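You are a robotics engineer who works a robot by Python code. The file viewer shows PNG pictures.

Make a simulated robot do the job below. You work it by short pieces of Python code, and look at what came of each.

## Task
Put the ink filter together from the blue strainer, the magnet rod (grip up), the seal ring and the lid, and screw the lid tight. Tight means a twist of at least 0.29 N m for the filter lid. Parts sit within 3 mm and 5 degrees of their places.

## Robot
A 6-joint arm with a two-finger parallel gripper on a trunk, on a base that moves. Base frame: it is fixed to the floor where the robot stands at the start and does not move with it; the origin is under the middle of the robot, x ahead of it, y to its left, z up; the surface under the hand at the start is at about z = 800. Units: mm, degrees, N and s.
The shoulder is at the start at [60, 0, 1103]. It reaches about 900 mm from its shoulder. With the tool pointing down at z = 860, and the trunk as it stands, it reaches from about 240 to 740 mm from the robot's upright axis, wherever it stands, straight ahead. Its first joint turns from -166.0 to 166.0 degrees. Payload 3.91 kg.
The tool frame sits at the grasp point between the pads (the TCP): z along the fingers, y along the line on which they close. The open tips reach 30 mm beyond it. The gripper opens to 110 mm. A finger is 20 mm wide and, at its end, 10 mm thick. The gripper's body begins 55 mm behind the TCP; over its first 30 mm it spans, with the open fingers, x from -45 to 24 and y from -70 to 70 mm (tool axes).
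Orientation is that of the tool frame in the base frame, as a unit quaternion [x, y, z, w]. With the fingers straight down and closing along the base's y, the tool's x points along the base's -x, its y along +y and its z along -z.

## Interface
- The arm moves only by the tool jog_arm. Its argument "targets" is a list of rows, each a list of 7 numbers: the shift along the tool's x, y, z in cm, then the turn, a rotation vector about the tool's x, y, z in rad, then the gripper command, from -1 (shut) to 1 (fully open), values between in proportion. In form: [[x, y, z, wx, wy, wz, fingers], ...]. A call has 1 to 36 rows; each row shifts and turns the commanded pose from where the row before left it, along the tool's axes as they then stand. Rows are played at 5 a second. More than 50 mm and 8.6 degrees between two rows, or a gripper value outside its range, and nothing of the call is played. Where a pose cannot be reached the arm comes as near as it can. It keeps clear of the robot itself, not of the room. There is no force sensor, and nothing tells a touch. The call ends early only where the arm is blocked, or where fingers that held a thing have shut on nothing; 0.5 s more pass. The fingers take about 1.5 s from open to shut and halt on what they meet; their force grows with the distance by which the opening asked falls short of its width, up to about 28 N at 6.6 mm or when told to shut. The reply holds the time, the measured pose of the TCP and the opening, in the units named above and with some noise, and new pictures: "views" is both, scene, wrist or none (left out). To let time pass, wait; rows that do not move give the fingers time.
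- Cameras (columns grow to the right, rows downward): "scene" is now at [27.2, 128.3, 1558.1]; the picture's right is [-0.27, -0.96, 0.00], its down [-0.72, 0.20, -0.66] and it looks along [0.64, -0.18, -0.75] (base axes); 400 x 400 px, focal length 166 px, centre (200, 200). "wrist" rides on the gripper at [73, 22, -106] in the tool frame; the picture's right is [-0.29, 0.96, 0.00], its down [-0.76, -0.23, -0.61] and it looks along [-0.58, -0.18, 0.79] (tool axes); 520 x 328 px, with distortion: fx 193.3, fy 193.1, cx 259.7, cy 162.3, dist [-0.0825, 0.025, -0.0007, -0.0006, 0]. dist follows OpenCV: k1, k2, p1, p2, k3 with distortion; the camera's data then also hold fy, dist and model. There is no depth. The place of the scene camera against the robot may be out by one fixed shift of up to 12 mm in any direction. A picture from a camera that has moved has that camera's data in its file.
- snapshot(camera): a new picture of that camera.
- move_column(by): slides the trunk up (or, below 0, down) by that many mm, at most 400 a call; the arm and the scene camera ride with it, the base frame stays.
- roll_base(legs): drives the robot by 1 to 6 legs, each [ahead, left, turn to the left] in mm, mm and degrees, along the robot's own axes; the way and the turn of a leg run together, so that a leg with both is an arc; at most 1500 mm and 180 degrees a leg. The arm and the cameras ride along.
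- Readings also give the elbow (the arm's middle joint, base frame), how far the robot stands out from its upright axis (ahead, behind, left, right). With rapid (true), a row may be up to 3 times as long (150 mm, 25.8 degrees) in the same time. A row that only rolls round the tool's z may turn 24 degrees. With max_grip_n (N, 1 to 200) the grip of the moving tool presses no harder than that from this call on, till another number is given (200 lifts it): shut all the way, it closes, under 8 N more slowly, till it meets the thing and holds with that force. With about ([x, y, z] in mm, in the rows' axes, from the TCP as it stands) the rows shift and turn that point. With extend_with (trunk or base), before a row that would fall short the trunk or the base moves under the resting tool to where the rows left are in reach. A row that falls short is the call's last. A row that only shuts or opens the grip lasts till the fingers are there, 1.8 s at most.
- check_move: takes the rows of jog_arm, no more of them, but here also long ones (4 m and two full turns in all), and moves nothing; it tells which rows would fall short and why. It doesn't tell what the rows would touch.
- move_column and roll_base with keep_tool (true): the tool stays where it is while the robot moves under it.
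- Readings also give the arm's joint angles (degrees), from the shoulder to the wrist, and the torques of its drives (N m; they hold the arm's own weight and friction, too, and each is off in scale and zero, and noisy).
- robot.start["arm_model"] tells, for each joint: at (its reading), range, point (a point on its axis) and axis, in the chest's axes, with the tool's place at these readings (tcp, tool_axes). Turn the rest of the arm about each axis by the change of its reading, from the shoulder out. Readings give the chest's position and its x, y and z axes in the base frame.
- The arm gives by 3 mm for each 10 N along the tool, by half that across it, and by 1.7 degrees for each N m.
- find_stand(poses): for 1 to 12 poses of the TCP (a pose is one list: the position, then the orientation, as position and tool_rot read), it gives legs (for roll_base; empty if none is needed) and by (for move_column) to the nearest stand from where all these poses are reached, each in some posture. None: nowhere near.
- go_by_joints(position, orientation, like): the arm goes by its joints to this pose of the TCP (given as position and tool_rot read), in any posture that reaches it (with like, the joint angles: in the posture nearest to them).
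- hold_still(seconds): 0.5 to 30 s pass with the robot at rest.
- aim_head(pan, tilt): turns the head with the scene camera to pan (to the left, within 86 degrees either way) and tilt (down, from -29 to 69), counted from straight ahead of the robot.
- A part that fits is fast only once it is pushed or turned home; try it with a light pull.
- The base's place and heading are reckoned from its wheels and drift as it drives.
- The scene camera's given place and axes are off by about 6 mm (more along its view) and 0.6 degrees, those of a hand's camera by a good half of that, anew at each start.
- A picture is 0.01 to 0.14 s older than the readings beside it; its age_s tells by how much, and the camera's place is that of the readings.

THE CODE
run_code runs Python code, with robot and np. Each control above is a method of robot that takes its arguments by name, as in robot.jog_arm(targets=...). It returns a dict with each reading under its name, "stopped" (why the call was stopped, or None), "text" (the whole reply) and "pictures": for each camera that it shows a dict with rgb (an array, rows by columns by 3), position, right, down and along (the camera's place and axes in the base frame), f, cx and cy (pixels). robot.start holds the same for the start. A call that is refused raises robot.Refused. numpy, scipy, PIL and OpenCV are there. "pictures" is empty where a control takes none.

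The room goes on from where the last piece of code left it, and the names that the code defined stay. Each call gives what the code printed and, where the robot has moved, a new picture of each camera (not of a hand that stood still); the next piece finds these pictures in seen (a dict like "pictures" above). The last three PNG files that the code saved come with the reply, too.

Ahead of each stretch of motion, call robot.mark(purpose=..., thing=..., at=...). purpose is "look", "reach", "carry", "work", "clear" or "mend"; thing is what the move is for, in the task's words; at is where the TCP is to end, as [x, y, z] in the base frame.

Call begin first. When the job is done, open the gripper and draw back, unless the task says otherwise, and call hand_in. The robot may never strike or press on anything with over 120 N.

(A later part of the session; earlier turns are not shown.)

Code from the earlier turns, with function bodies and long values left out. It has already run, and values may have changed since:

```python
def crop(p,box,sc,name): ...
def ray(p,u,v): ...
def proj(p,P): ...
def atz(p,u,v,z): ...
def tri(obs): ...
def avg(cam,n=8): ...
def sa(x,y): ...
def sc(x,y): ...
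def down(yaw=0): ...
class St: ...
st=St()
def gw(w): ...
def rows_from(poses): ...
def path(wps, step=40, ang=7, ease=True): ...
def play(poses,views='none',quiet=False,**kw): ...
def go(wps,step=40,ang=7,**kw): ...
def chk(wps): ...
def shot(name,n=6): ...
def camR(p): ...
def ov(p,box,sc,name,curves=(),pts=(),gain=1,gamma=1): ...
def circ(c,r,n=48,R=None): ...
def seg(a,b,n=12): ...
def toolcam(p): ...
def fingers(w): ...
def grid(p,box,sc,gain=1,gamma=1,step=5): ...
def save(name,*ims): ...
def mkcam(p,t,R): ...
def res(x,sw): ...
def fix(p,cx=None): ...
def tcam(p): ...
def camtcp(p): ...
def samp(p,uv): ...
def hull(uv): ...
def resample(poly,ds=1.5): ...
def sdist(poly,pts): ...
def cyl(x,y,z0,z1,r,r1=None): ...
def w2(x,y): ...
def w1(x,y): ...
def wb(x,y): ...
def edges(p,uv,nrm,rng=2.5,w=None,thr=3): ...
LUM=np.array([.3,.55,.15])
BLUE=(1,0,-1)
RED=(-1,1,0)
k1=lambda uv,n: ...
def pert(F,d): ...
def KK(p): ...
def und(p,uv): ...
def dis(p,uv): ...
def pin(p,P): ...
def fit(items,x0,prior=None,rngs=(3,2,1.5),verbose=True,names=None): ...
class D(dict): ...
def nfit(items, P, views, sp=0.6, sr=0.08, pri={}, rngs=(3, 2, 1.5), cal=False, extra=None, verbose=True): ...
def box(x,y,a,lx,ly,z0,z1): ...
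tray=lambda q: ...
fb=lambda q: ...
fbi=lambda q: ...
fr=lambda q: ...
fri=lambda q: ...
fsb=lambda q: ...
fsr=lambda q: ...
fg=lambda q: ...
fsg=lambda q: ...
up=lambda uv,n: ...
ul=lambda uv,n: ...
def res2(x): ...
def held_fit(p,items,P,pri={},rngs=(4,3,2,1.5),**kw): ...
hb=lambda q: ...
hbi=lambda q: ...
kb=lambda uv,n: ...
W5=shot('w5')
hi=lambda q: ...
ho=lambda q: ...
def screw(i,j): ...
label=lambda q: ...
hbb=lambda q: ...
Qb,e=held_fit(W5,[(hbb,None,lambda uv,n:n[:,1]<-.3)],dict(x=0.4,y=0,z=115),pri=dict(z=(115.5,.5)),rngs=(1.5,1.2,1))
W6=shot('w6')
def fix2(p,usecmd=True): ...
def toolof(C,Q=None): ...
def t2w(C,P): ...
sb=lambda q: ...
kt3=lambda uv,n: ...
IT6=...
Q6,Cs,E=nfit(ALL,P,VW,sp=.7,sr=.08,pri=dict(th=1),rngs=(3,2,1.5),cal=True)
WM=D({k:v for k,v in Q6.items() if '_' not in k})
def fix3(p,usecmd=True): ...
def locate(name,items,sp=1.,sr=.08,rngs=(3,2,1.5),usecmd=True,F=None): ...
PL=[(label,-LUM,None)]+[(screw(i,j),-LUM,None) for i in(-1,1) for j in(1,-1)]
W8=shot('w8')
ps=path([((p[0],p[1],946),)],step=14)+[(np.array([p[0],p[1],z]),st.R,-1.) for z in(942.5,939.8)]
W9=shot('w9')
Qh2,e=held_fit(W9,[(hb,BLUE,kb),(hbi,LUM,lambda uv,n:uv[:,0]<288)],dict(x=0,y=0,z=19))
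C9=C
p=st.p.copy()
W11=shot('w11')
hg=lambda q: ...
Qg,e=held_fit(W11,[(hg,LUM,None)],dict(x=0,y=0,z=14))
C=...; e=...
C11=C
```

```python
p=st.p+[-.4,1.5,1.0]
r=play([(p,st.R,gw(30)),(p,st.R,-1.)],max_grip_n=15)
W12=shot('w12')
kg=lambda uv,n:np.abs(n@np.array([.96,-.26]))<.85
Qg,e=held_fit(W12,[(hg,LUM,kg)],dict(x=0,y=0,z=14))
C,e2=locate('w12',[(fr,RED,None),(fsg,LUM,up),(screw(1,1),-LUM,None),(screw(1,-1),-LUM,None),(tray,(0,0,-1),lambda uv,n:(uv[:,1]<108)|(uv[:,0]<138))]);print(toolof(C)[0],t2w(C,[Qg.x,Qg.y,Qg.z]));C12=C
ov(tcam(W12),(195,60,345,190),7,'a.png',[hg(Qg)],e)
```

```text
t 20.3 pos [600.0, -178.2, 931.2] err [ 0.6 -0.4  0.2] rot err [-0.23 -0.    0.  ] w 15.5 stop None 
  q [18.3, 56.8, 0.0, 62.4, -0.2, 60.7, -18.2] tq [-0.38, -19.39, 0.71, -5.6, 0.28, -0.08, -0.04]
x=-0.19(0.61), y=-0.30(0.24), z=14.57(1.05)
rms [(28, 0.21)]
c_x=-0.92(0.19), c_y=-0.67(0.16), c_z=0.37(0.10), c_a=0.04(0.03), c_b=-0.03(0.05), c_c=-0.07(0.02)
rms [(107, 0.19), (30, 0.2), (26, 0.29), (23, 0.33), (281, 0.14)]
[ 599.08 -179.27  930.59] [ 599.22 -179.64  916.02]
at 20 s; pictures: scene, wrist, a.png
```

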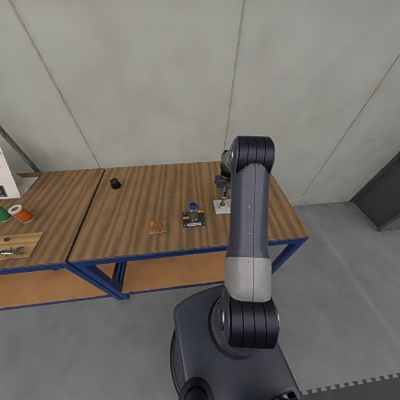

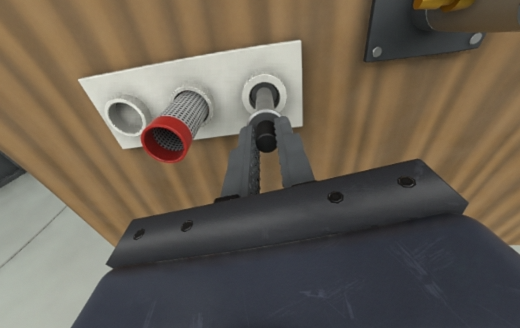

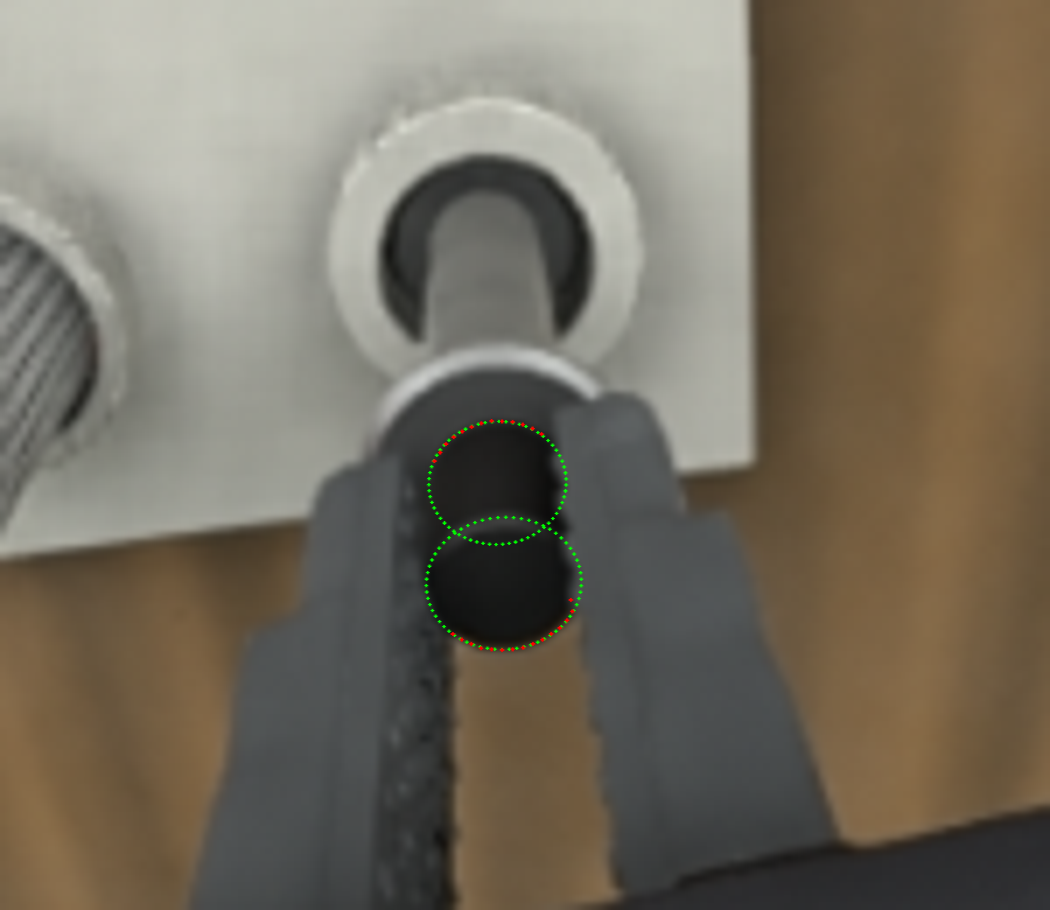

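```python
robot.mark(purpose='carry',thing='magnet rod',at=[558,4,957])
p=st.p.copy()
r=go([(p+[0,0,35],),(p+[-4,16,105],),((572,-60,1070),),((559,-2,1068),),((558.6,5,1054),)],step=34)
W13=shot('w13')
Qg,e=held_fit(W13,[(hg,LUM,kg)],dict(x=0,y=0,z=14.5),pri=dict(z=.4))
C10,e=locate('w10',PL[:3]+[(fg,LUM,None),(fr,RED,None)])
sc_=lambda q:cyl(q.x,q.y,q.z,q.z-15.5,18.9);si_=lambda q:circ((q.x,q.y,q.z),16.35,64)
Qs,_,e=nfit([('c',sc_,BLUE,None),('c',si_,LUM,None)],dict(x=557.6,y=4.3,z=921.7),dict(c=C10),sp=0)
ov(C10,(215,50,315,150),8,'a.png',[sc_(Qs)],e['c'])
C13,e=locate('w13',PL+[(fg,LUM,None),(fr,RED,None)]);print(toolof(C13)[0])
save('b.png',grid(W13,(230,55,300,125),14))
```

```text
t 22.8 pos [559.3, 7.7, 1055.1] err [0.7 2.7 1.1] rot err [-0.23 -0.    0.  ] w 15.4 stop None 
  q [-0.9, 37.1, 0.0, 74.3, -0.2, 68.6, 0.9] tq [-0.32, -17.93, 0.82, -6.87, 0.32, -0.09, 0.0]
x=-0.18(0.25), y=-0.31(0.21), z=14.53(0.37)
rms [(28, 0.22)]
c_x=-0.69(0.32), c_y=-0.76(0.31), c_z=-0.03(0.28), c_a=-0.00(0.06), c_b=0.03(0.07), c_c=-0.04(0.03)
rms [(98, 0.14), (19, 0.15), (18, 0.11), (47, 0.11), (76, 0.25)]
x=557.12(0.18), y=4.30(0.07), z=922.15(0.38)
rms [(100, 0.23), (80, 0.25)]
c_x=-0.21(0.43), c_y=0.36(0.44), c_z=0.29(0.36), c_a=0.04(0.07), c_b=-0.01(0.07), c_c=-0.06(0.04)
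rms [(76, 0.13), (15, 0.16), (14, 0.2), (12, 0.16), (12, 0.25), (12, 0.86), (58, 0.22)]
[ 558.78    6.41 1053.99]
at 23 s; pictures: scene, wrist, a.png, b.png
```

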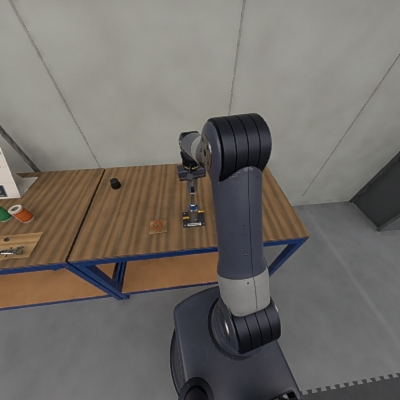

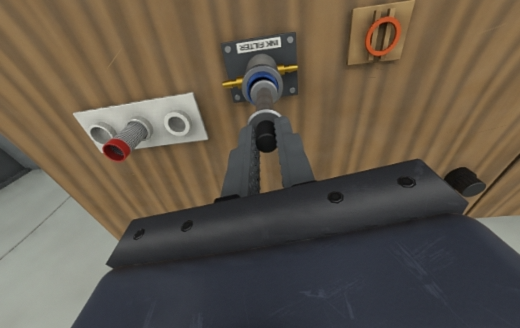

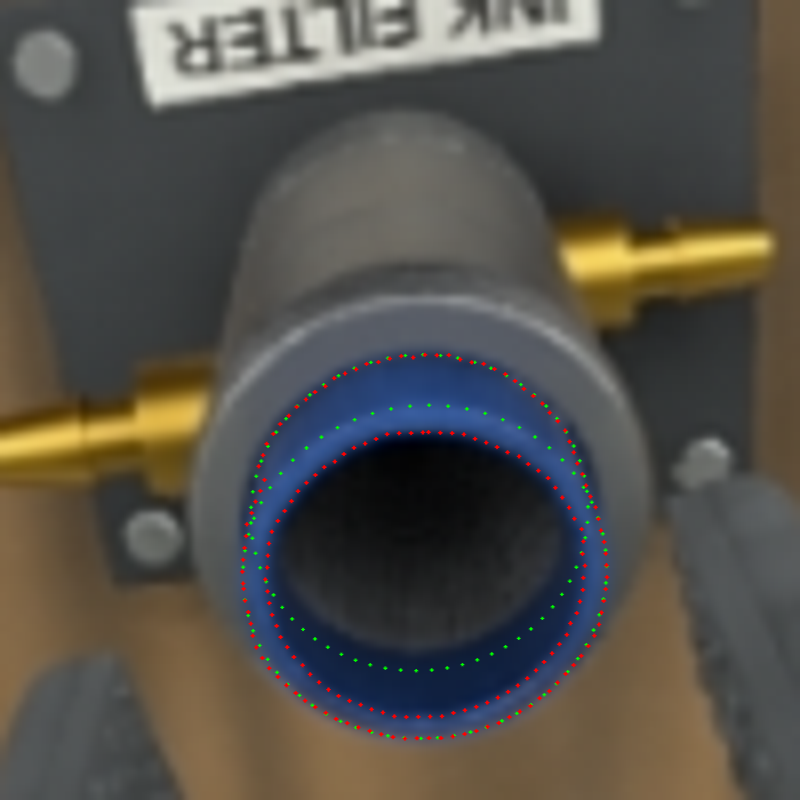

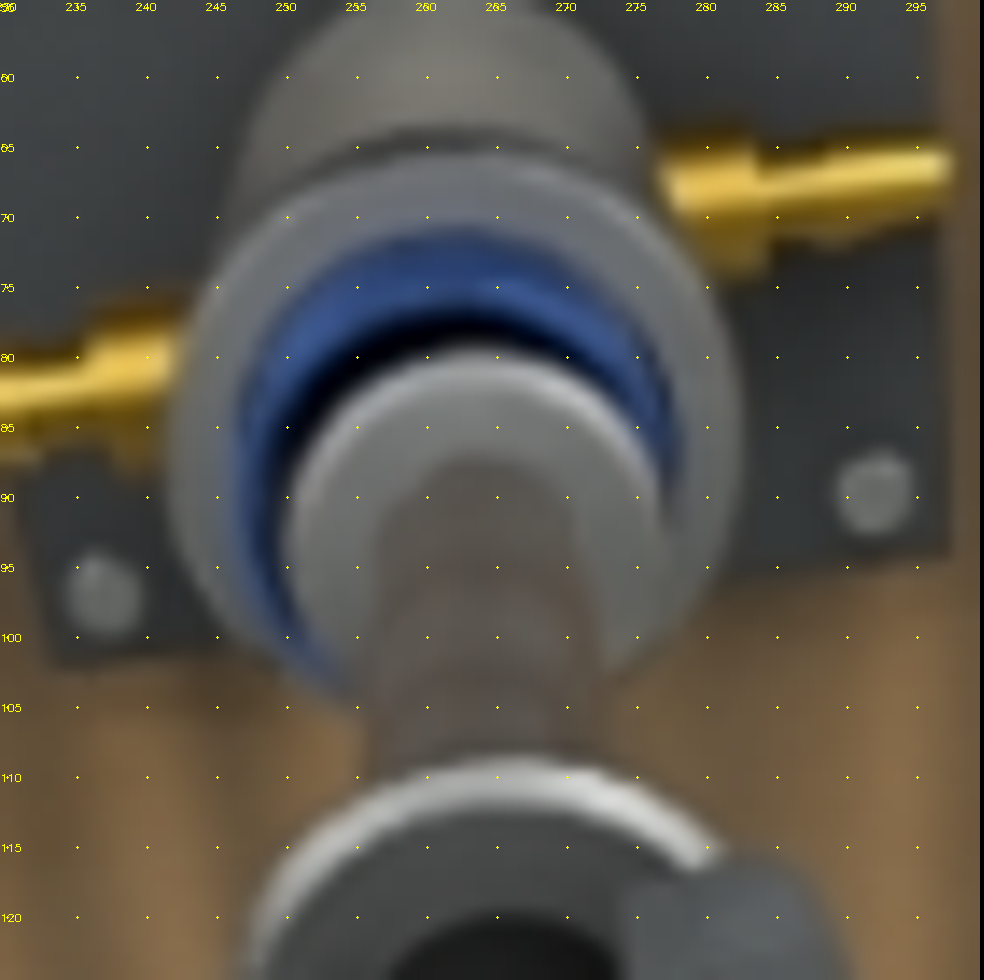

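```python
ft=lambda q:cyl(q.x,q.y,q.z,q.z-3,q.r)
Qf,e=held_fit(W13,[(ft,-LUM,lambda uv,n:(uv[:,1]<92)|((uv[:,0]<256)&(uv[:,1]<101)))],dict(x=0,y=-.3,z=126.5,r=15.5),pri=dict(z=.3),rngs=(2,1.5,1))
ov(tcam(W13),(230,55,300,125),12,'a.png',[ft(Qf)],e)
kho=lambda uv,n:(uv[:,1]<98)&~((uv[:,0]<246)&(uv[:,1]<88))&~((uv[:,0]>274)&(uv[:,1]<76))
C13,e=locate('w13',PL+[(fr,RED,None),(ho,(0,0,-1),kho),(tray,(0,0,-1),lambda uv,n:(uv[:,1]<140)|(uv[:,0]>136)),(fsg,LUM,None)])
Qs2,_,e=nfit([('c',si_,LUM,lambda uv,n:uv[:,1]<83),],dict(x=557.6,y=4.3,z=921.8),dict(c=C13),sp=0,pri=dict(z=.2),rngs=(1.5,1))
print('foot',t2w(C13,[Qf.x,Qf.y,Qf.z]),'top',t2w(C13,[Qg.x,Qg.y,Qg.z]),' at pick',t2w(C12,[Qf.x,Qf.y,Qf.z]))
fd=lambda q:cyl(q.x,q.y,q.z,q.z-q.h,q.r)
Qd,_,e=nfit([('c',fd,None,lambda uv,n:uv[:,1]<136)],dict(x=WM.gx,y=WM.gy,z=WM.gz-WM.gh,h=3,r=15.5),dict(c=C11),sp=0,pri=dict(z=.2,h=.5),rngs=(1.5,1))
```

```text
x=-0.81(0.39), y=-0.22(0.18), z=126.50(0.30), r=15.82(0.26)
rms [(34, 0.13)]
c_x=-0.21(0.32), c_y=0.68(0.30), c_z=0.27(0.34), c_a=-0.00(0.05), c_b=-0.02(0.06), c_c=-0.06(0.03)
rms [(76, 0.13), (15, 0.15), (14, 0.21), (12, 0.17), (12, 0.25), (58, 0.23), (45, 0.24), (199, 0.21), (38, 0.35)]
x=557.12(0.21), y=4.85(0.34), z=921.80(0.20)
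rms [(20, 0.23)]
foot [559.14   5.69 927.48] top [ 558.91    6.25 1039.45]  at pick [ 599.51 -180.11  804.09]
x=599.01(0.28), y=-179.50(0.12), z=894.37(0.20), h=2.71(0.48), r=15.48(0.13)
rms [(53, 0.38)]
at 23 s; pictures: a.png
```

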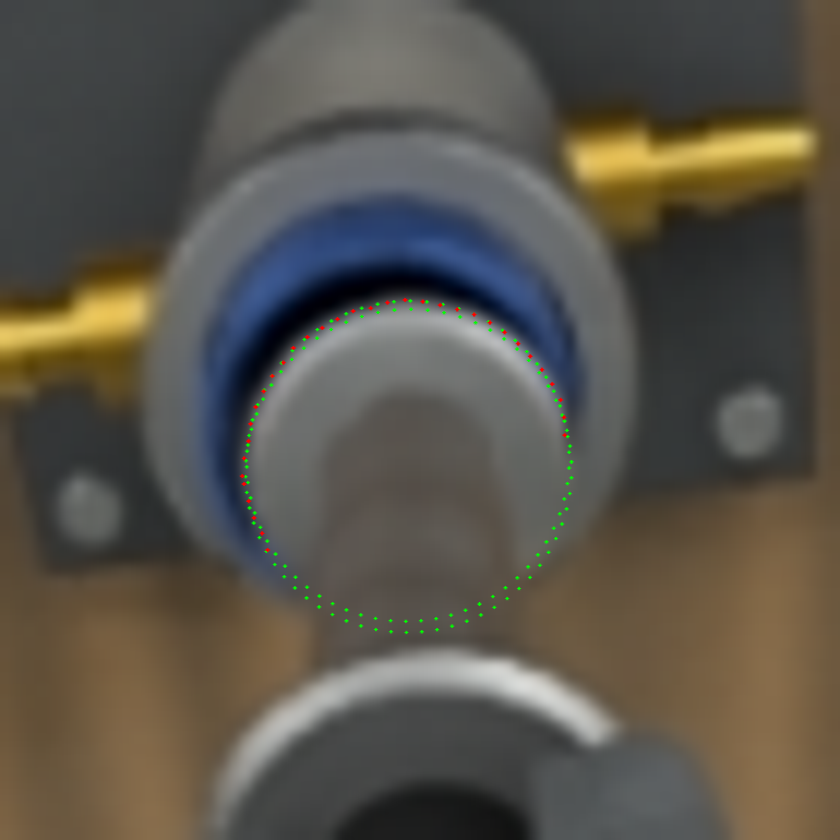

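```python
r=go([(st.p+[-1.7,-1.2,-4.0],)])
W14=shot('w14')
L14=PL+[(fr,RED,None),(ho,(0,0,-1),kho),(tray,(0,0,-1),lambda uv,n:(uv[:,1]<140)|(uv[:,0]>136)),(fsg,LUM,None)]
C,e=locate('w14',L14)
print('foot',t2w(C,[Qf.x,Qf.y,Qf.z]),'top',t2w(C,[Qg.x,Qg.y,Qg.z]))
save('b.png',grid(W14,(230,55,300,125),12))
```

```text
t 23.4 pos [556.6, 5.5, 1051.8] err [-0.3  1.7  1.8] rot err [-0.23 -0.    0.  ] w 15.4 stop None 
  q [-0.6, 37.1, 0.0, 75.1, -0.2, 67.8, 0.7] tq [-0.96, -16.41, 0.45, -7.53, 0.18, -0.02, 0.07]
c_x=-0.06(0.31), c_y=0.37(0.30), c_z=-0.25(0.34), c_a=0.07(0.05), c_b=0.02(0.05), c_c=-0.03(0.03)
rms [(76, 0.12), (15, 0.13), (14, 0.14), (12, 0.16), (12, 0.33), (58, 0.21), (46, 0.22), (198, 0.25), (38, 0.38)]
foot [556.61   3.59 923.58] top [ 556.41    4.1  1035.55]
at 23 s; pictures: scene, wrist, b.png
```

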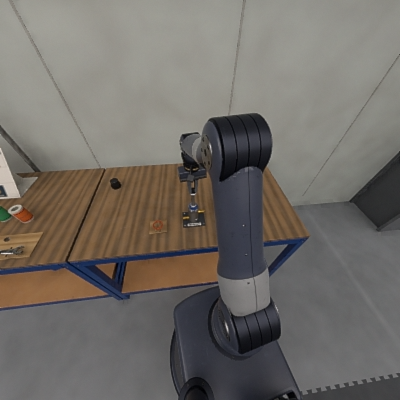

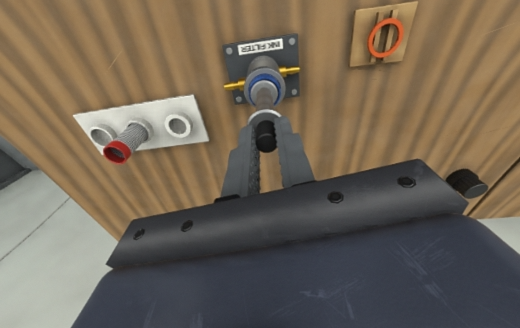

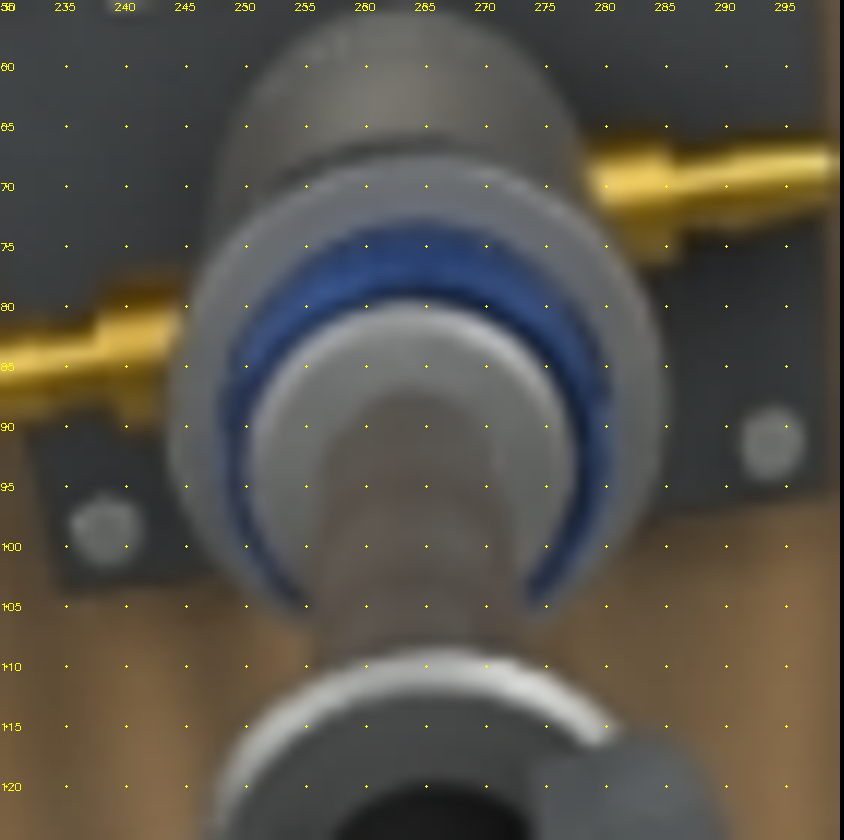

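```python
p=st.p+[.2,.3,0]
r=play([(p+[0,0,-z],st.R,-1.) for z in(1,3.5,7)])
W15=shot('w15')
C,e=locate('w15',L14)
Qg2,e=held_fit(W15,[(hg,LUM,kg)],dict(x=0,y=0,z=14.5),pri=dict(z=.4))
print('foot',t2w(C,[Qf.x,Qf.y,Qf.z]),'top',t2w(C,[Qg.x,Qg.y,Qg.z]))
save('b.png',grid(W15,(230,55,300,125),12))
```

```text
t 24.3 pos [556.5, 6.3, 1044.1] err [-0.6  2.2  1.1] rot err [-0.23 -0.11  0.  ] w 15.4 stop None 
  q [-0.7, 37.6, 0.0, 75.7, -0.2, 66.6, 0.8] tq [-0.37, -17.15, 0.4, -7.49, 0.31, 0.22, -0.04]
c_x=-0.58(0.31), c_y=0.38(0.29), c_z=-0.07(0.33), c_a=0.02(0.05), c_b=0.03(0.05), c_c=-0.05(0.03)
rms [(78, 0.14), (15, 0.13), (14, 0.12), (12, 0.28), (12, 0.26), (59, 0.24), (45, 0.25), (198, 0.23), (38, 0.28)]
x=-0.18(0.25), y=-0.29(0.21), z=14.52(0.37)
rms [(28, 0.23)]
foot [556.84   4.22 916.36] top [ 556.46    4.67 1028.33]
at 24 s; pictures: scene, wrist, b.png
```

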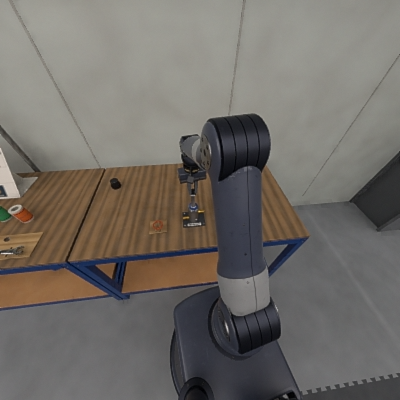

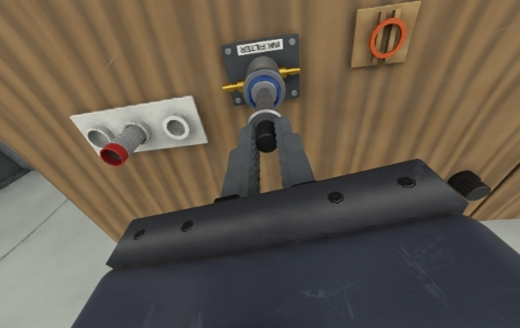

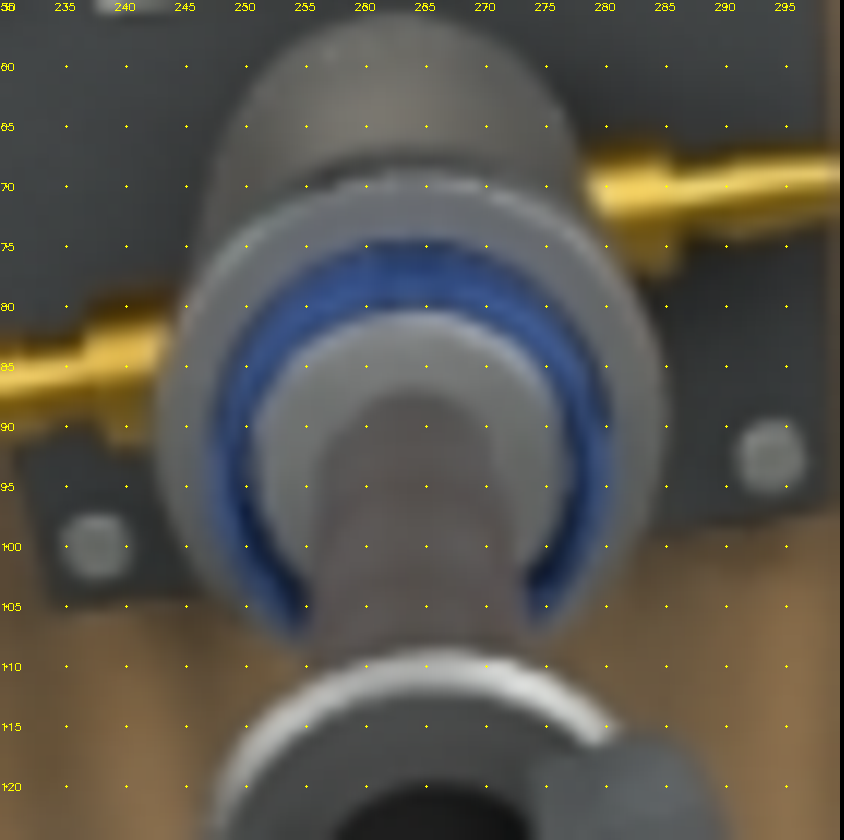

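```python
r=go([((st.p[0]+.6,st.p[1],963.5),)],step=14)
W16=shot('w16')
C,e=locate('w16',PL[:3]+[(fr,RED,None),(fsg,LUM,None),(ho,(0,0,-1),lambda uv,n:n[:,1]<-.5)])
Qg2,e=held_fit(W16,[(hg,LUM,kg)],dict(x=0,y=0,z=14.5),pri=dict(z=.4))
print('foot',t2w(C,[Qf.x,Qf.y,Qf.z]),'disc',t2w(C,[Qg.x,Qg.y,39.2]))
save('b.png',grid(W16,(222,75,312,165),10))
```

```text
t 26.2 pos [556.9, 5.5, 965.5] err [-0.8  1.4  2. ] rot err [-0.11 -0.11  0.  ] w 15.4 stop None 
  q [-0.5, 44.5, 0.0, 79.6, -0.1, 55.8, 0.6] tq [-0.39, -18.14, 0.92, -6.2, 0.22, -0.01, -0.06]
c_x=-0.89(0.23), c_y=-0.33(0.25), c_z=0.43(0.26), c_a=0.02(0.05), c_b=0.02(0.05), c_c=0.04(0.03)
rms [(99, 0.13), (19, 0.15), (18, 0.17), (77, 0.29), (45, 0.28), (41, 0.21)]
x=-0.19(0.25), y=-0.28(0.21), z=14.53(0.37)
rms [(28, 0.23)]
foot [556.87   2.86 837.3 ] disc [556.43   3.05 924.6 ]
at 26 s; pictures: scene, wrist, b.png
```

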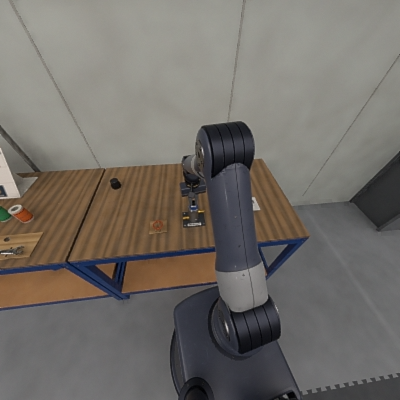

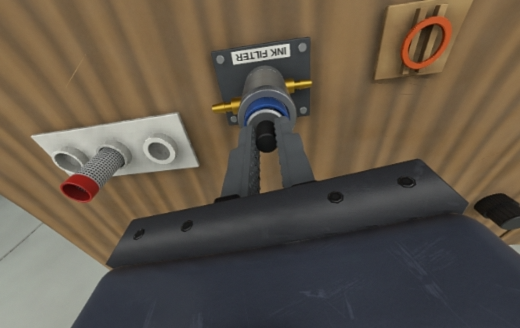

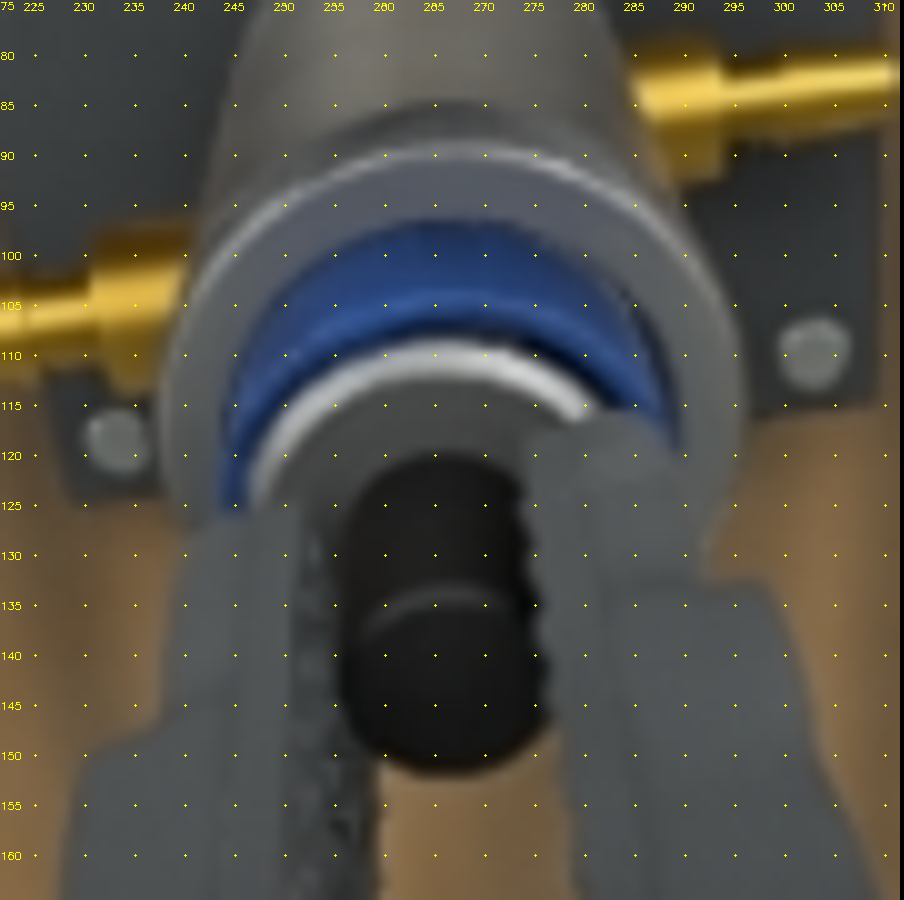

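```python
p=st.p+[.8,.9,0]
r=play([(p+[0,0,-z],st.R,-1.) for z in(.8,3.5,7,9.7)])
W17=shot('w17')
C,e=locate('w17',PL[:3]+[(fr,RED,None),(fsg,LUM,None),(ho,(0,0,-1),lambda uv,n:n[:,1]<-.5)]);C17=C
Qg2,e=held_fit(W17,[(hg,LUM,kg)],dict(x=0,y=0,z=14.5),pri=dict(z=2,x=(-.18,.1)))
print('tcp',toolof(C)[0],st.p,'foot',t2w(C,[Qf.x,Qf.y,Qf.z]),'disc',t2w(C,[Qg.x,Qg.y,39.2]))
save('b.png',grid(W17,(222,75,312,165),10))
save('a.png',grid(W17,(370,0,480,90),10,step=10))
```

```text
t 27.2 pos [557.8, 5.5, 956.5] err [-0.7  0.5  2.7] rot err [-0.23 -0.11  0.  ] w 15.4 stop None 
  q [-0.6, 45.5, 0.0, 79.4, -0.2, 55.0, 0.7] tq [-0.91, -17.38, 0.67, -5.01, 0.29, 0.09, 0.09]
c_x=-0.16(0.21), c_y=-0.10(0.23), c_z=1.26(0.25), c_a=0.02(0.05), c_b=0.00(0.05), c_c=-0.02(0.03)
rms [(102, 0.13), (20, 0.13), (19, 0.19), (79, 0.24), (46, 0.36), (43, 0.19)]
x=-0.18(0.10), y=-0.26(0.21), z=14.49(0.27)
rms [(28, 0.22)]
tcp [557.86   4.46 955.79] [558.5   5.  953.8] foot [558.43   3.7  829.29] disc [557.96   3.98 916.59]
at 27 s; pictures: scene, wrist, b.png, a.png
```

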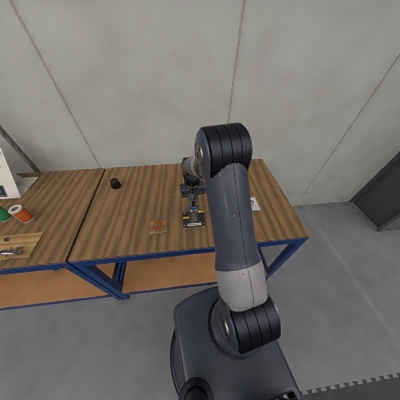

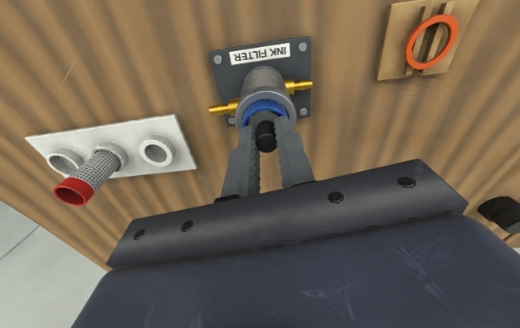

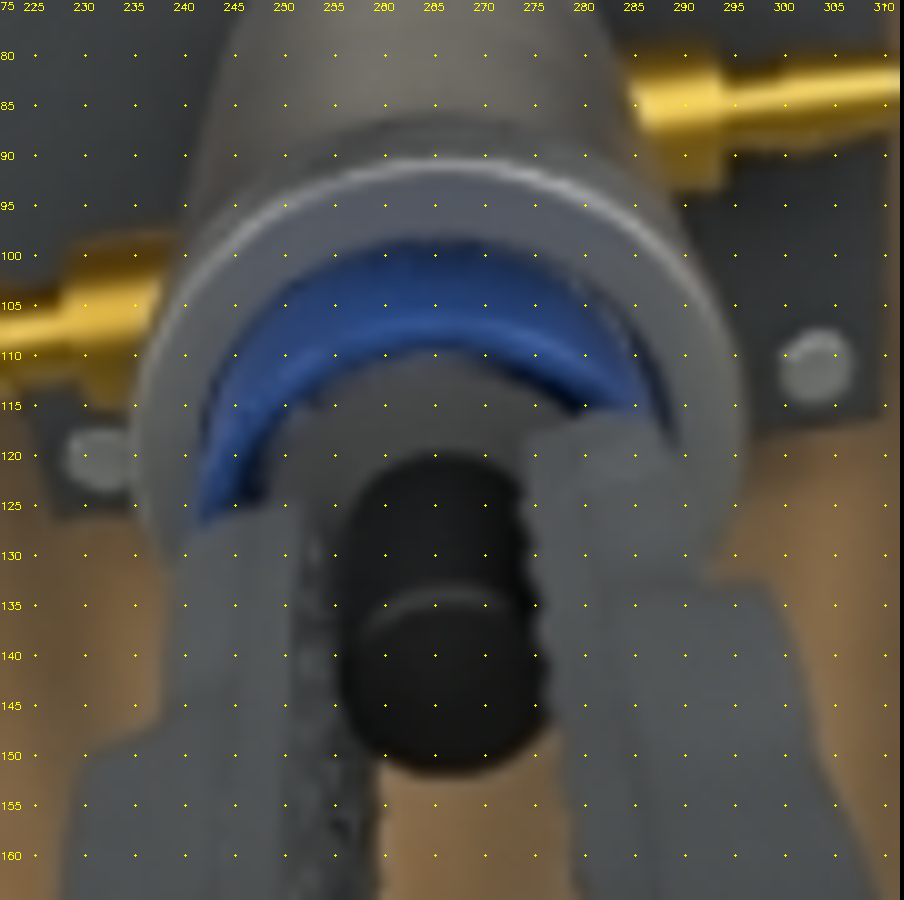

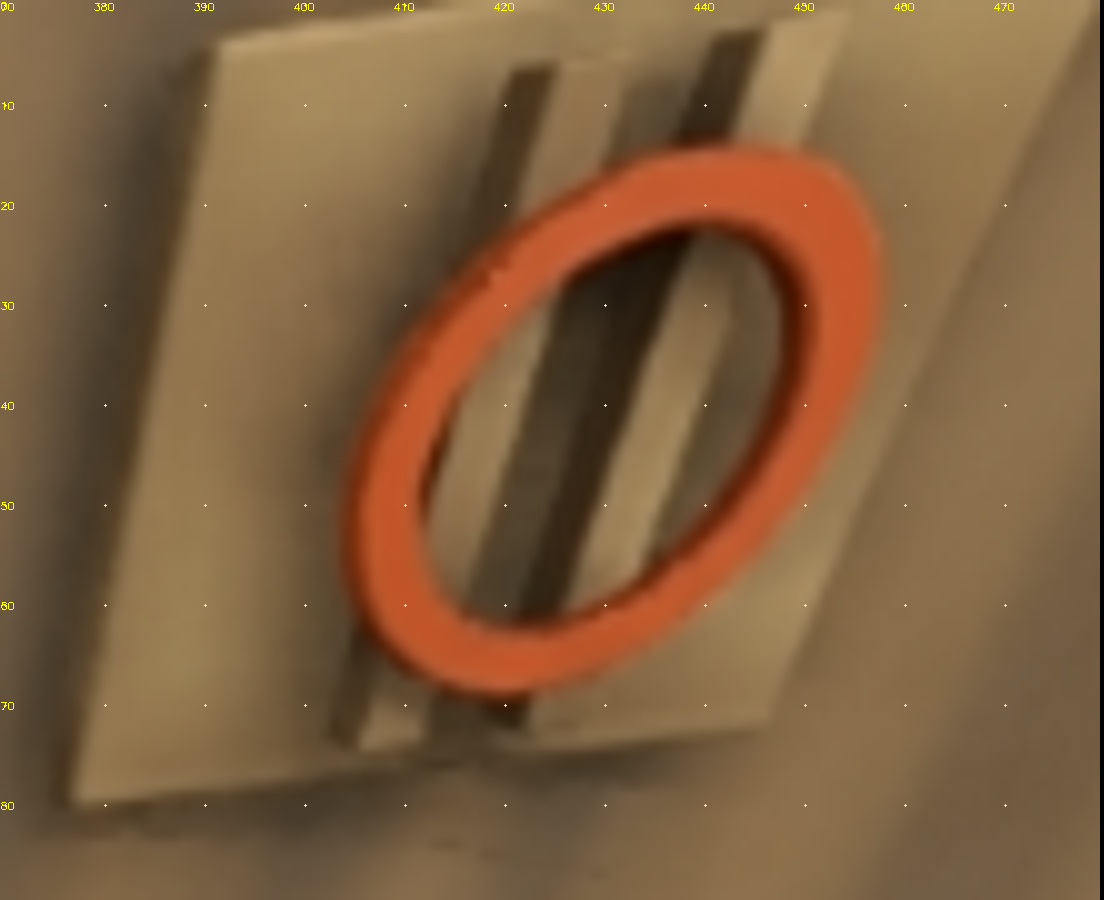

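```python
CV=dict(w0=Cs['w0'],w5=Cs['w5'],w6=Cs['w6'],w9=C9,w10=C10,w13=C13,w17=C17)
ro=lambda q:cyl(q.ox,q.oy,q.oz,q.oz-q.oh,q.oro);ri=lambda q:circ((q.ox,q.oy,q.oz),q.ori,64)
print(tri([(C17,431,42),(Cs['w5'],428.5,24.5),(Cs['w0'],477.5,91.7)]))
g=tri([(C17,431,42),(Cs['w5'],428.5,24.5),(Cs['w0'],477.5,91.7)])[0]
QR,CR,E=nfit([(v,ro,RED,None) for v in CV]+[(v,ri,(1,-1,0),None) for v in CV],dict(ox=g[0],oy=g[1],oz=g[2],oh=3,oro=26,ori=20),CV,sp=.25,sr=.05)
ov(CR['w17'],(370,0,480,90),8,'a.png',[ro(QR),ri(QR)],E['w17'])
for q in[(425,6),(446,2.5),(405.3,74.5),(422,72.5)]: print(atz(C17,*q,QR.oz-QR.oh))
for q in[(391.3,3.8),(376.5,80.3),(446.5,72)]: print(atz(C17,*q,805))
save('b.png',grid(W13,(436,158,496,208),10,2.2),grid(W6,(445,163,505,213),10,2.2))
save('c.png',grid(W5,(460,152,520,202),10,2.2),grid(W16,(460,182,520,232),10,2.2))
```

```text
(array([558.85, 199.59, 814.75]), [0.3, 0.1, 0.3])
ox=559.05(0.36), oy=196.30(0.81), oz=818.35(1.16), oh=2.47(0.17), oro=25.88(0.12), ori=19.06(0.09), w0_x=0.04(0.24), w0_y=0.01(0.24), w0_z=0.04(0.24), w0_a=0.02(0.03), w0_b=-0.02(0.04), w0_c=-0.01(0.04), w5_x=-0.03(0.22), w5_y=-0.01(0.23), w5_z=0.03(0.24), w5_a=0.01(0.03), w5_b=0.01(0.04), w5_c=0.01(0.04), w6_x=-0.06(0.21), w6_y=-0.05(0.22), w6_z=0.00(0.24), w6_a=-0.01(0.04), w6_b=0.01(0.04), w6_c=0.01(0.05), w9_x=0.04(0.20), w9_y=0.10(0.21), w9_z=0.02(0.23), w9_a=0.00(0.04), w9_b=-0.01(0.04), w9_c=-0.00(0.05), w10_x=-0.01(0.20), w10_y=-0.02(0.21), w10_z=-0.03(0.23), w10_a=-0.01(0.04), w10_b=0.00(0.04), w10_c=0.00(0.05), w13_x=-0.05(0.21), w13_y=-0.06(0.22), w13_z=-0.00(0.24), w13_a=-0.01(0.04), w13_b=0.01(0.04), w13_c=0.00(0.05), w17_x=0.07(0.20), w17_y=0.04(0.21), w17_z=-0.07(0.23), w17_a=-0.02(0.04), w17_b=-0.01(0.04), w17_c=-0.01(0.05)
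rms [(56, 0.31), (94, 0.23), (94, 0.2), (131, 0.28), (117, 0.24), (87, 0.18), (124, 0.29), (40, 0.57), (68, 0.27), (69, 0.27), (95, 0.5), (85, 0.42), (64, 0.24), (90, 0.47)]
[522.29 185.55 815.88]
[525.55 205.03 815.88]
[587.51 175.39 815.88]
[590.59 195.47 815.88]
[511.86 158.07 805.  ]
[589.55 146.04 805.  ]
[603.29 234.4  805.  ]
at 27 s; pictures: a.png, b.png, c.png
```

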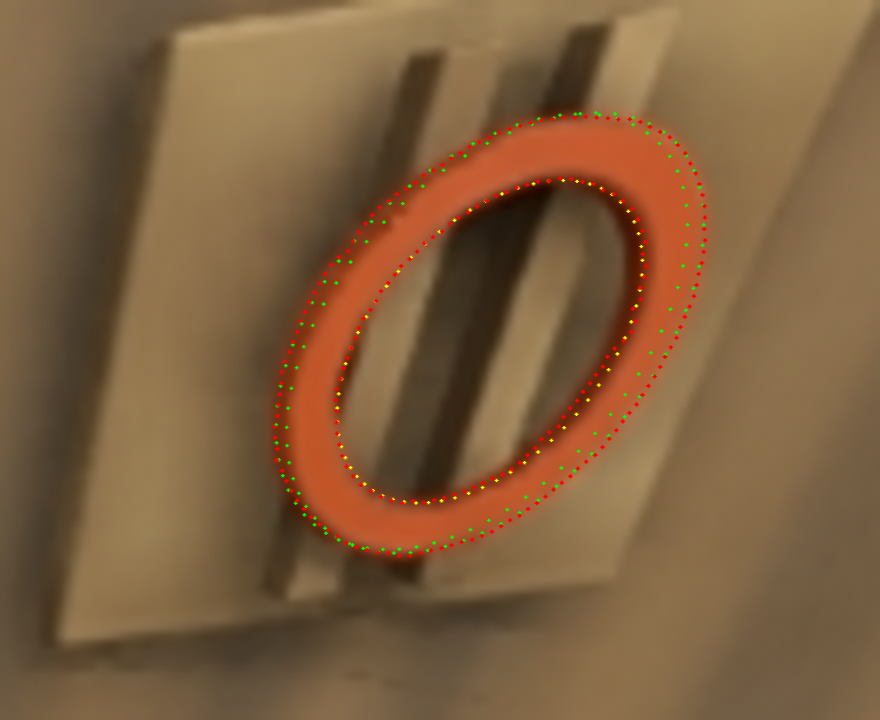

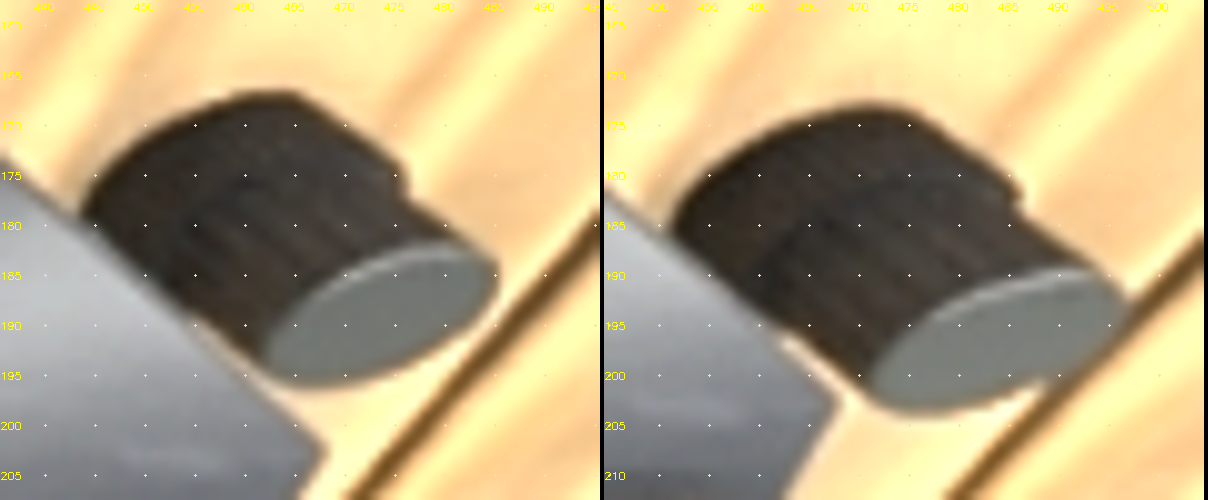

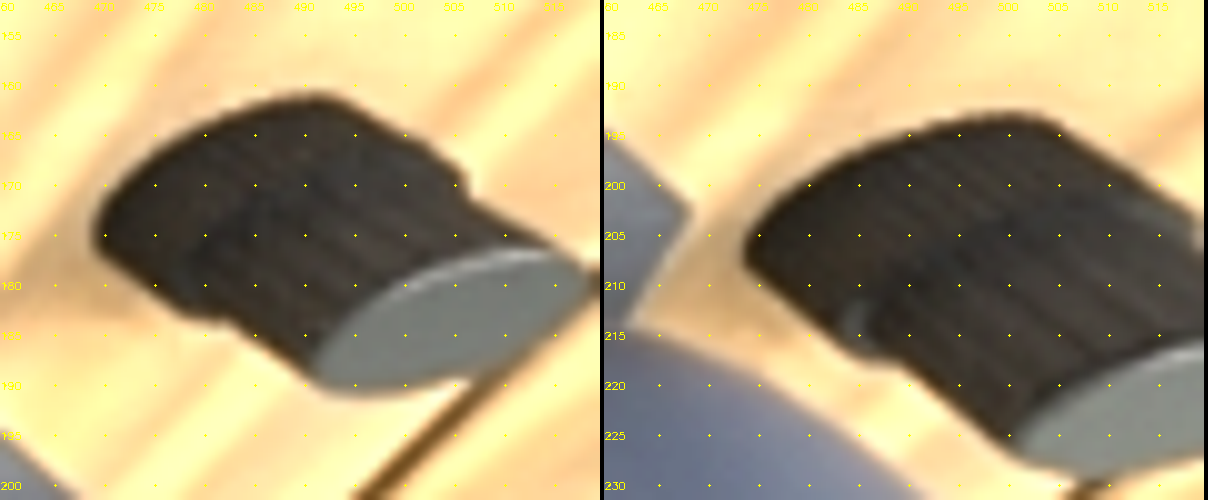

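```python
robot.mark(purpose='clear',thing='magnet rod',at=[558,8,986])
p=st.p.copy()
r=play([(p+[0,0,1.5],st.R,gw(30)),(p+[0,0,1.5],st.R,gw(30)),(p+[0,0,3],st.R,gw(32)),(p+[0,0,15],st.R,gw(38)),(p+[0,3,32],st.R,gw(44))])
W18=shot('w18')
robot.mark(purpose='reach',thing='seal ring',at=[559,196,844])
r=go([((559,110,985),None,gw(60)),((559.3,185,925),None,gw(68)),((559.5,196,866),)],step=32)
W19=shot('w19')
C18,e=locate('w18',PL[:3]+[(fr,RED,None),(fsg,LUM,None),(ho,(0,0,-1),lambda uv,n:n[:,1]<-.5)])
save('a.png',grid(W18,(215,55,315,155),9))
save('b.png',grid(W19,(200,60,340,180),8,step=10))
```

```text
t 28.6 pos [557.5, 8.6, 987.1] err [-1.   0.6  1.3] rot err [ 0.23 -0.23  0.  ] w 43.7 stop None 
  q [-0.8, 42.5, 0.0, 78.6, 0.3, 58.8, 0.7] tq [-1.29, -17.52, 0.6, -5.8, 0.2, 0.01, -0.02]
t 31.1 pos [558.0, 196.0, 866.7] err [-1.5  0.   0.7] rot err [ 0.    0.23 -0.11] w 67.5 stop None 
  q [-21.4, 59.5, 0.0, 71.1, 0.1, 49.4, 21.3] tq [-0.66, -20.38, 0.98, -4.77, 0.33, -0.13, -0.05]
c_x=-0.74(0.26), c_y=-0.11(0.29), c_z=0.11(0.30), c_a=0.07(0.06), c_b=0.01(0.05), c_c=0.00(0.03)
rms [(92, 0.15), (18, 0.2), (17, 0.19), (71, 0.23), (43, 0.32), (37, 0.32)]
at 31 s; pictures: scene, wrist, a.png, b.png
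```

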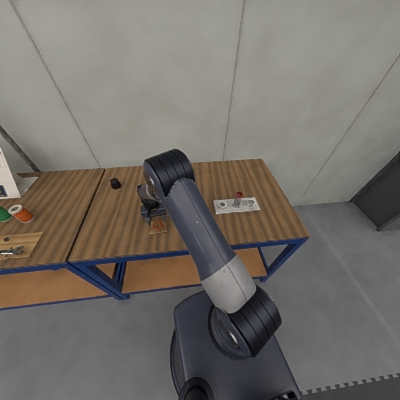

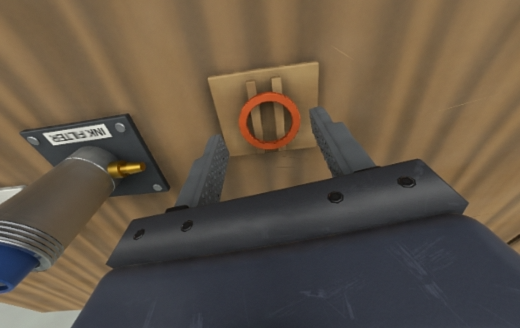

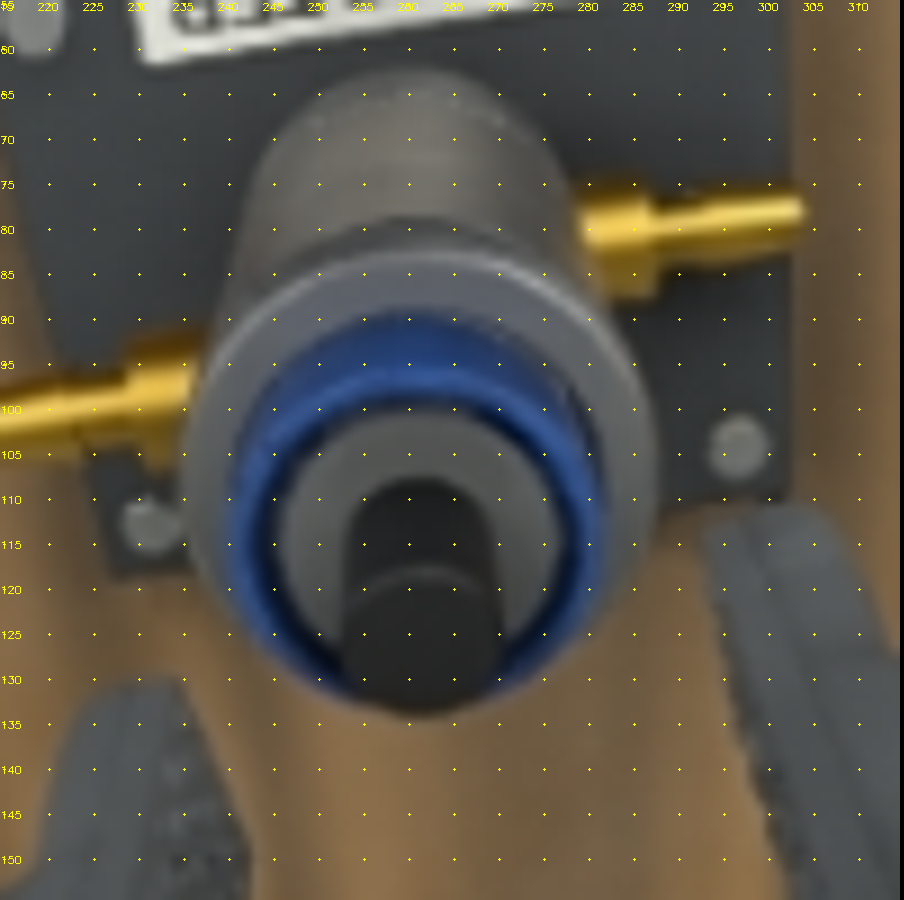

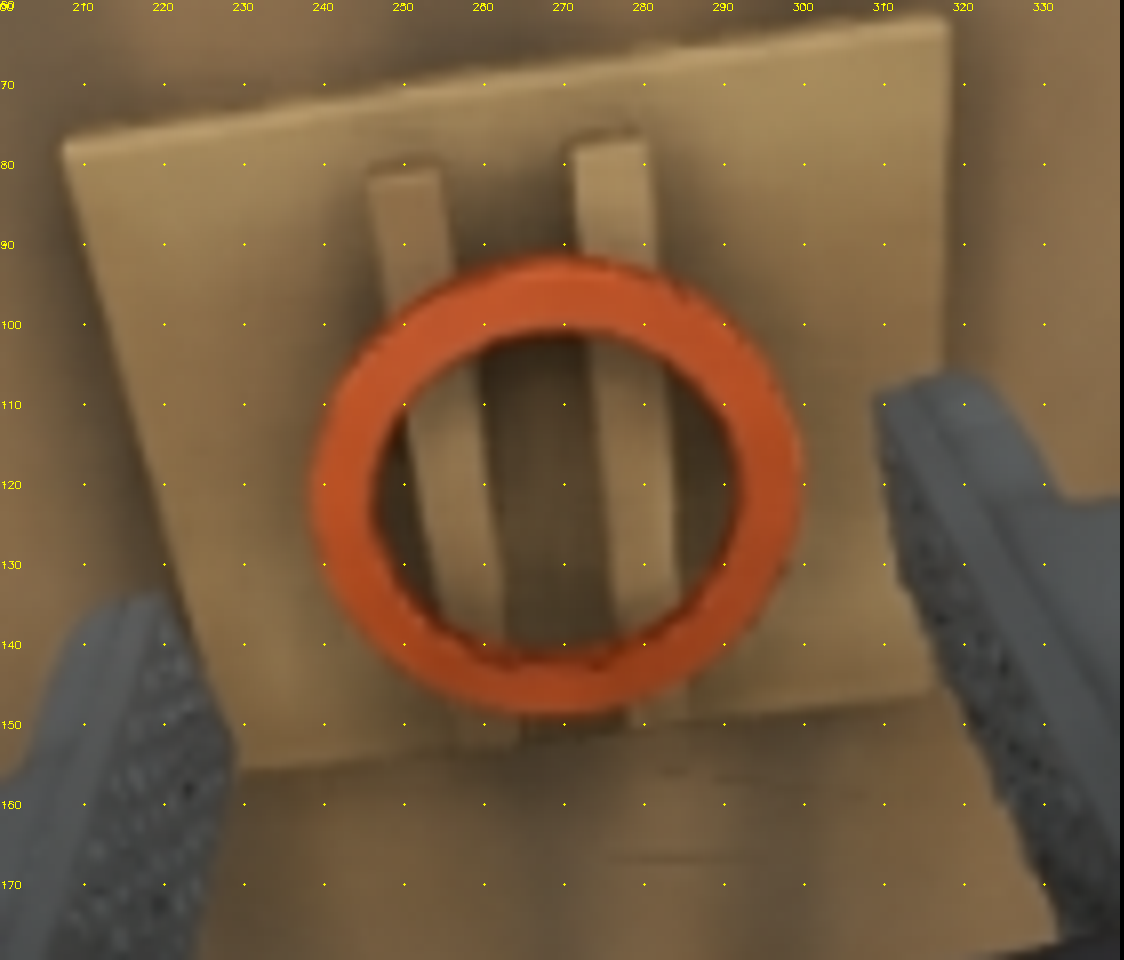

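```python
C19,e=locate('w19',[(label,-LUM,None),(screw(-1,1),-LUM,None),(screw(-1,-1),-LUM,None),(screw(1,1),-LUM,None)])
print(toolof(C19)[0])
CV['w19']=C19;CV['w18']=C18
rib=lambda q:circ((q.ox,q.oy,q.oz-q.oh),q.ori,64)
ITR=[(v,ro,RED,None) for v in CV]+[(v,ri,(1,-1,0),None if v!='w19' else (lambda uv,n:n[:,1]<.2)) for v in CV]+[('w19',rib,(1,-1.5,0),lambda uv,n:n[:,1]>.5)]
QR,CR,E=nfit(ITR,{k:v for k,v in QR.items() if '_' not in k},CV,sp=.25,sr=.05)
ov(CR['w19'],(225,80,315,160),10,'a.png',[ro(QR),ri(QR)],E['w19'])
t,R=toolof(CR['w19']);print(t,R.inv().apply(np.array([QR.ox,QR.oy,QR.oz])-t))
ov(C19,(0,170,130,300),8,'b.png',[circ((WM.hx,WM.hy,WM.hz),26),circ((WM.hx,WM.hy,WM.hz-10),26),circ((WM.hx,WM.hy,WM.hz-20),26),circ((WM.hx,WM.hy,921.8),19)])
```

```text
c_x=-0.76(0.33), c_y=0.09(0.39), c_z=-0.34(0.46), c_a=0.02(0.07), c_b=0.01(0.07), c_c=-0.01(0.06)
rms [(115, 0.17), (23, 0.26), (24, 0.5), (17, 0.23)]
[557.84 195.33 865.26]
ox=559.60(0.17), oy=197.63(0.25), oz=816.54(0.39), oh=2.39(0.15), oro=26.07(0.06), ori=19.22(0.04), w0_x=-0.00(0.24), w0_y=-0.01(0.24), w0_z=-0.00(0.24), w0_a=-0.00(0.03), w0_b=0.00(0.04), w0_c=-0.00(0.04), w5_x=-0.00(0.21), w5_y=-0.01(0.22), w5_z=0.06(0.24), w5_a=0.01(0.03), w5_b=-0.00(0.04), w5_c=-0.00(0.04), w6_x=-0.04(0.21), w6_y=0.02(0.22), w6_z=0.07(0.24), w6_a=0.02(0.03), w6_b=0.00(0.04), w6_c=0.01(0.05), w9_x=0.05(0.19), w9_y=0.09(0.21), w9_z=-0.01(0.22), w9_a=-0.01(0.04), w9_b=-0.01(0.04), w9_c=-0.00(0.05), w10_x=0.00(0.20), w10_y=0.00(0.21), w10_z=-0.02(0.23), w10_a=-0.01(0.04), w10_b=0.00(0.04), w10_c=-0.00(0.05), w13_x=-0.01(0.21), w13_y=0.03(0.22), w13_z=0.07(0.24), w13_a=0.02(0.03), w13_b=-0.00(0.04), w13_c=0.00(0.05), w17_x=0.08(0.20), w17_y=0.04(0.21), w17_z=-0.07(0.22), w17_a=-0.02(0.04), w17_b=-0.01(0.04), w17_c=-0.01(0.05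), w19_x=-0.05(0.17), w19_y=-0.16(0.23), w19_z=-0.10(0.21), w19_a=-0.01(0.05), w19_b=0.01(0.04), w19_c=-0.01(0.05), w18_x=-0.03(0.20), w18_y=0.00(0.21), w18_z=0.02(0.23), w18_a=0.00(0.04), w18_b=0.01(0.04), w18_c=0.00(0.05)
rms [(56, 0.29), (94, 0.24), (94, 0.18), (131, 0.29), (117, 0.24), (87, 0.16), (123, 0.3), (126, 0.17), (108, 0.21), (40, 0.6), (69, 0.28), (69, 0.27), (95, 0.5), (85, 0.42), (64, 0.25), (90, 0.46), (51, 0.24), (78, 0.35), (32, 0.15)]
[557.76 195.14 865.14] [-2.15  2.6  48.59]
at 31 s; pictures: a.png, b.png
```

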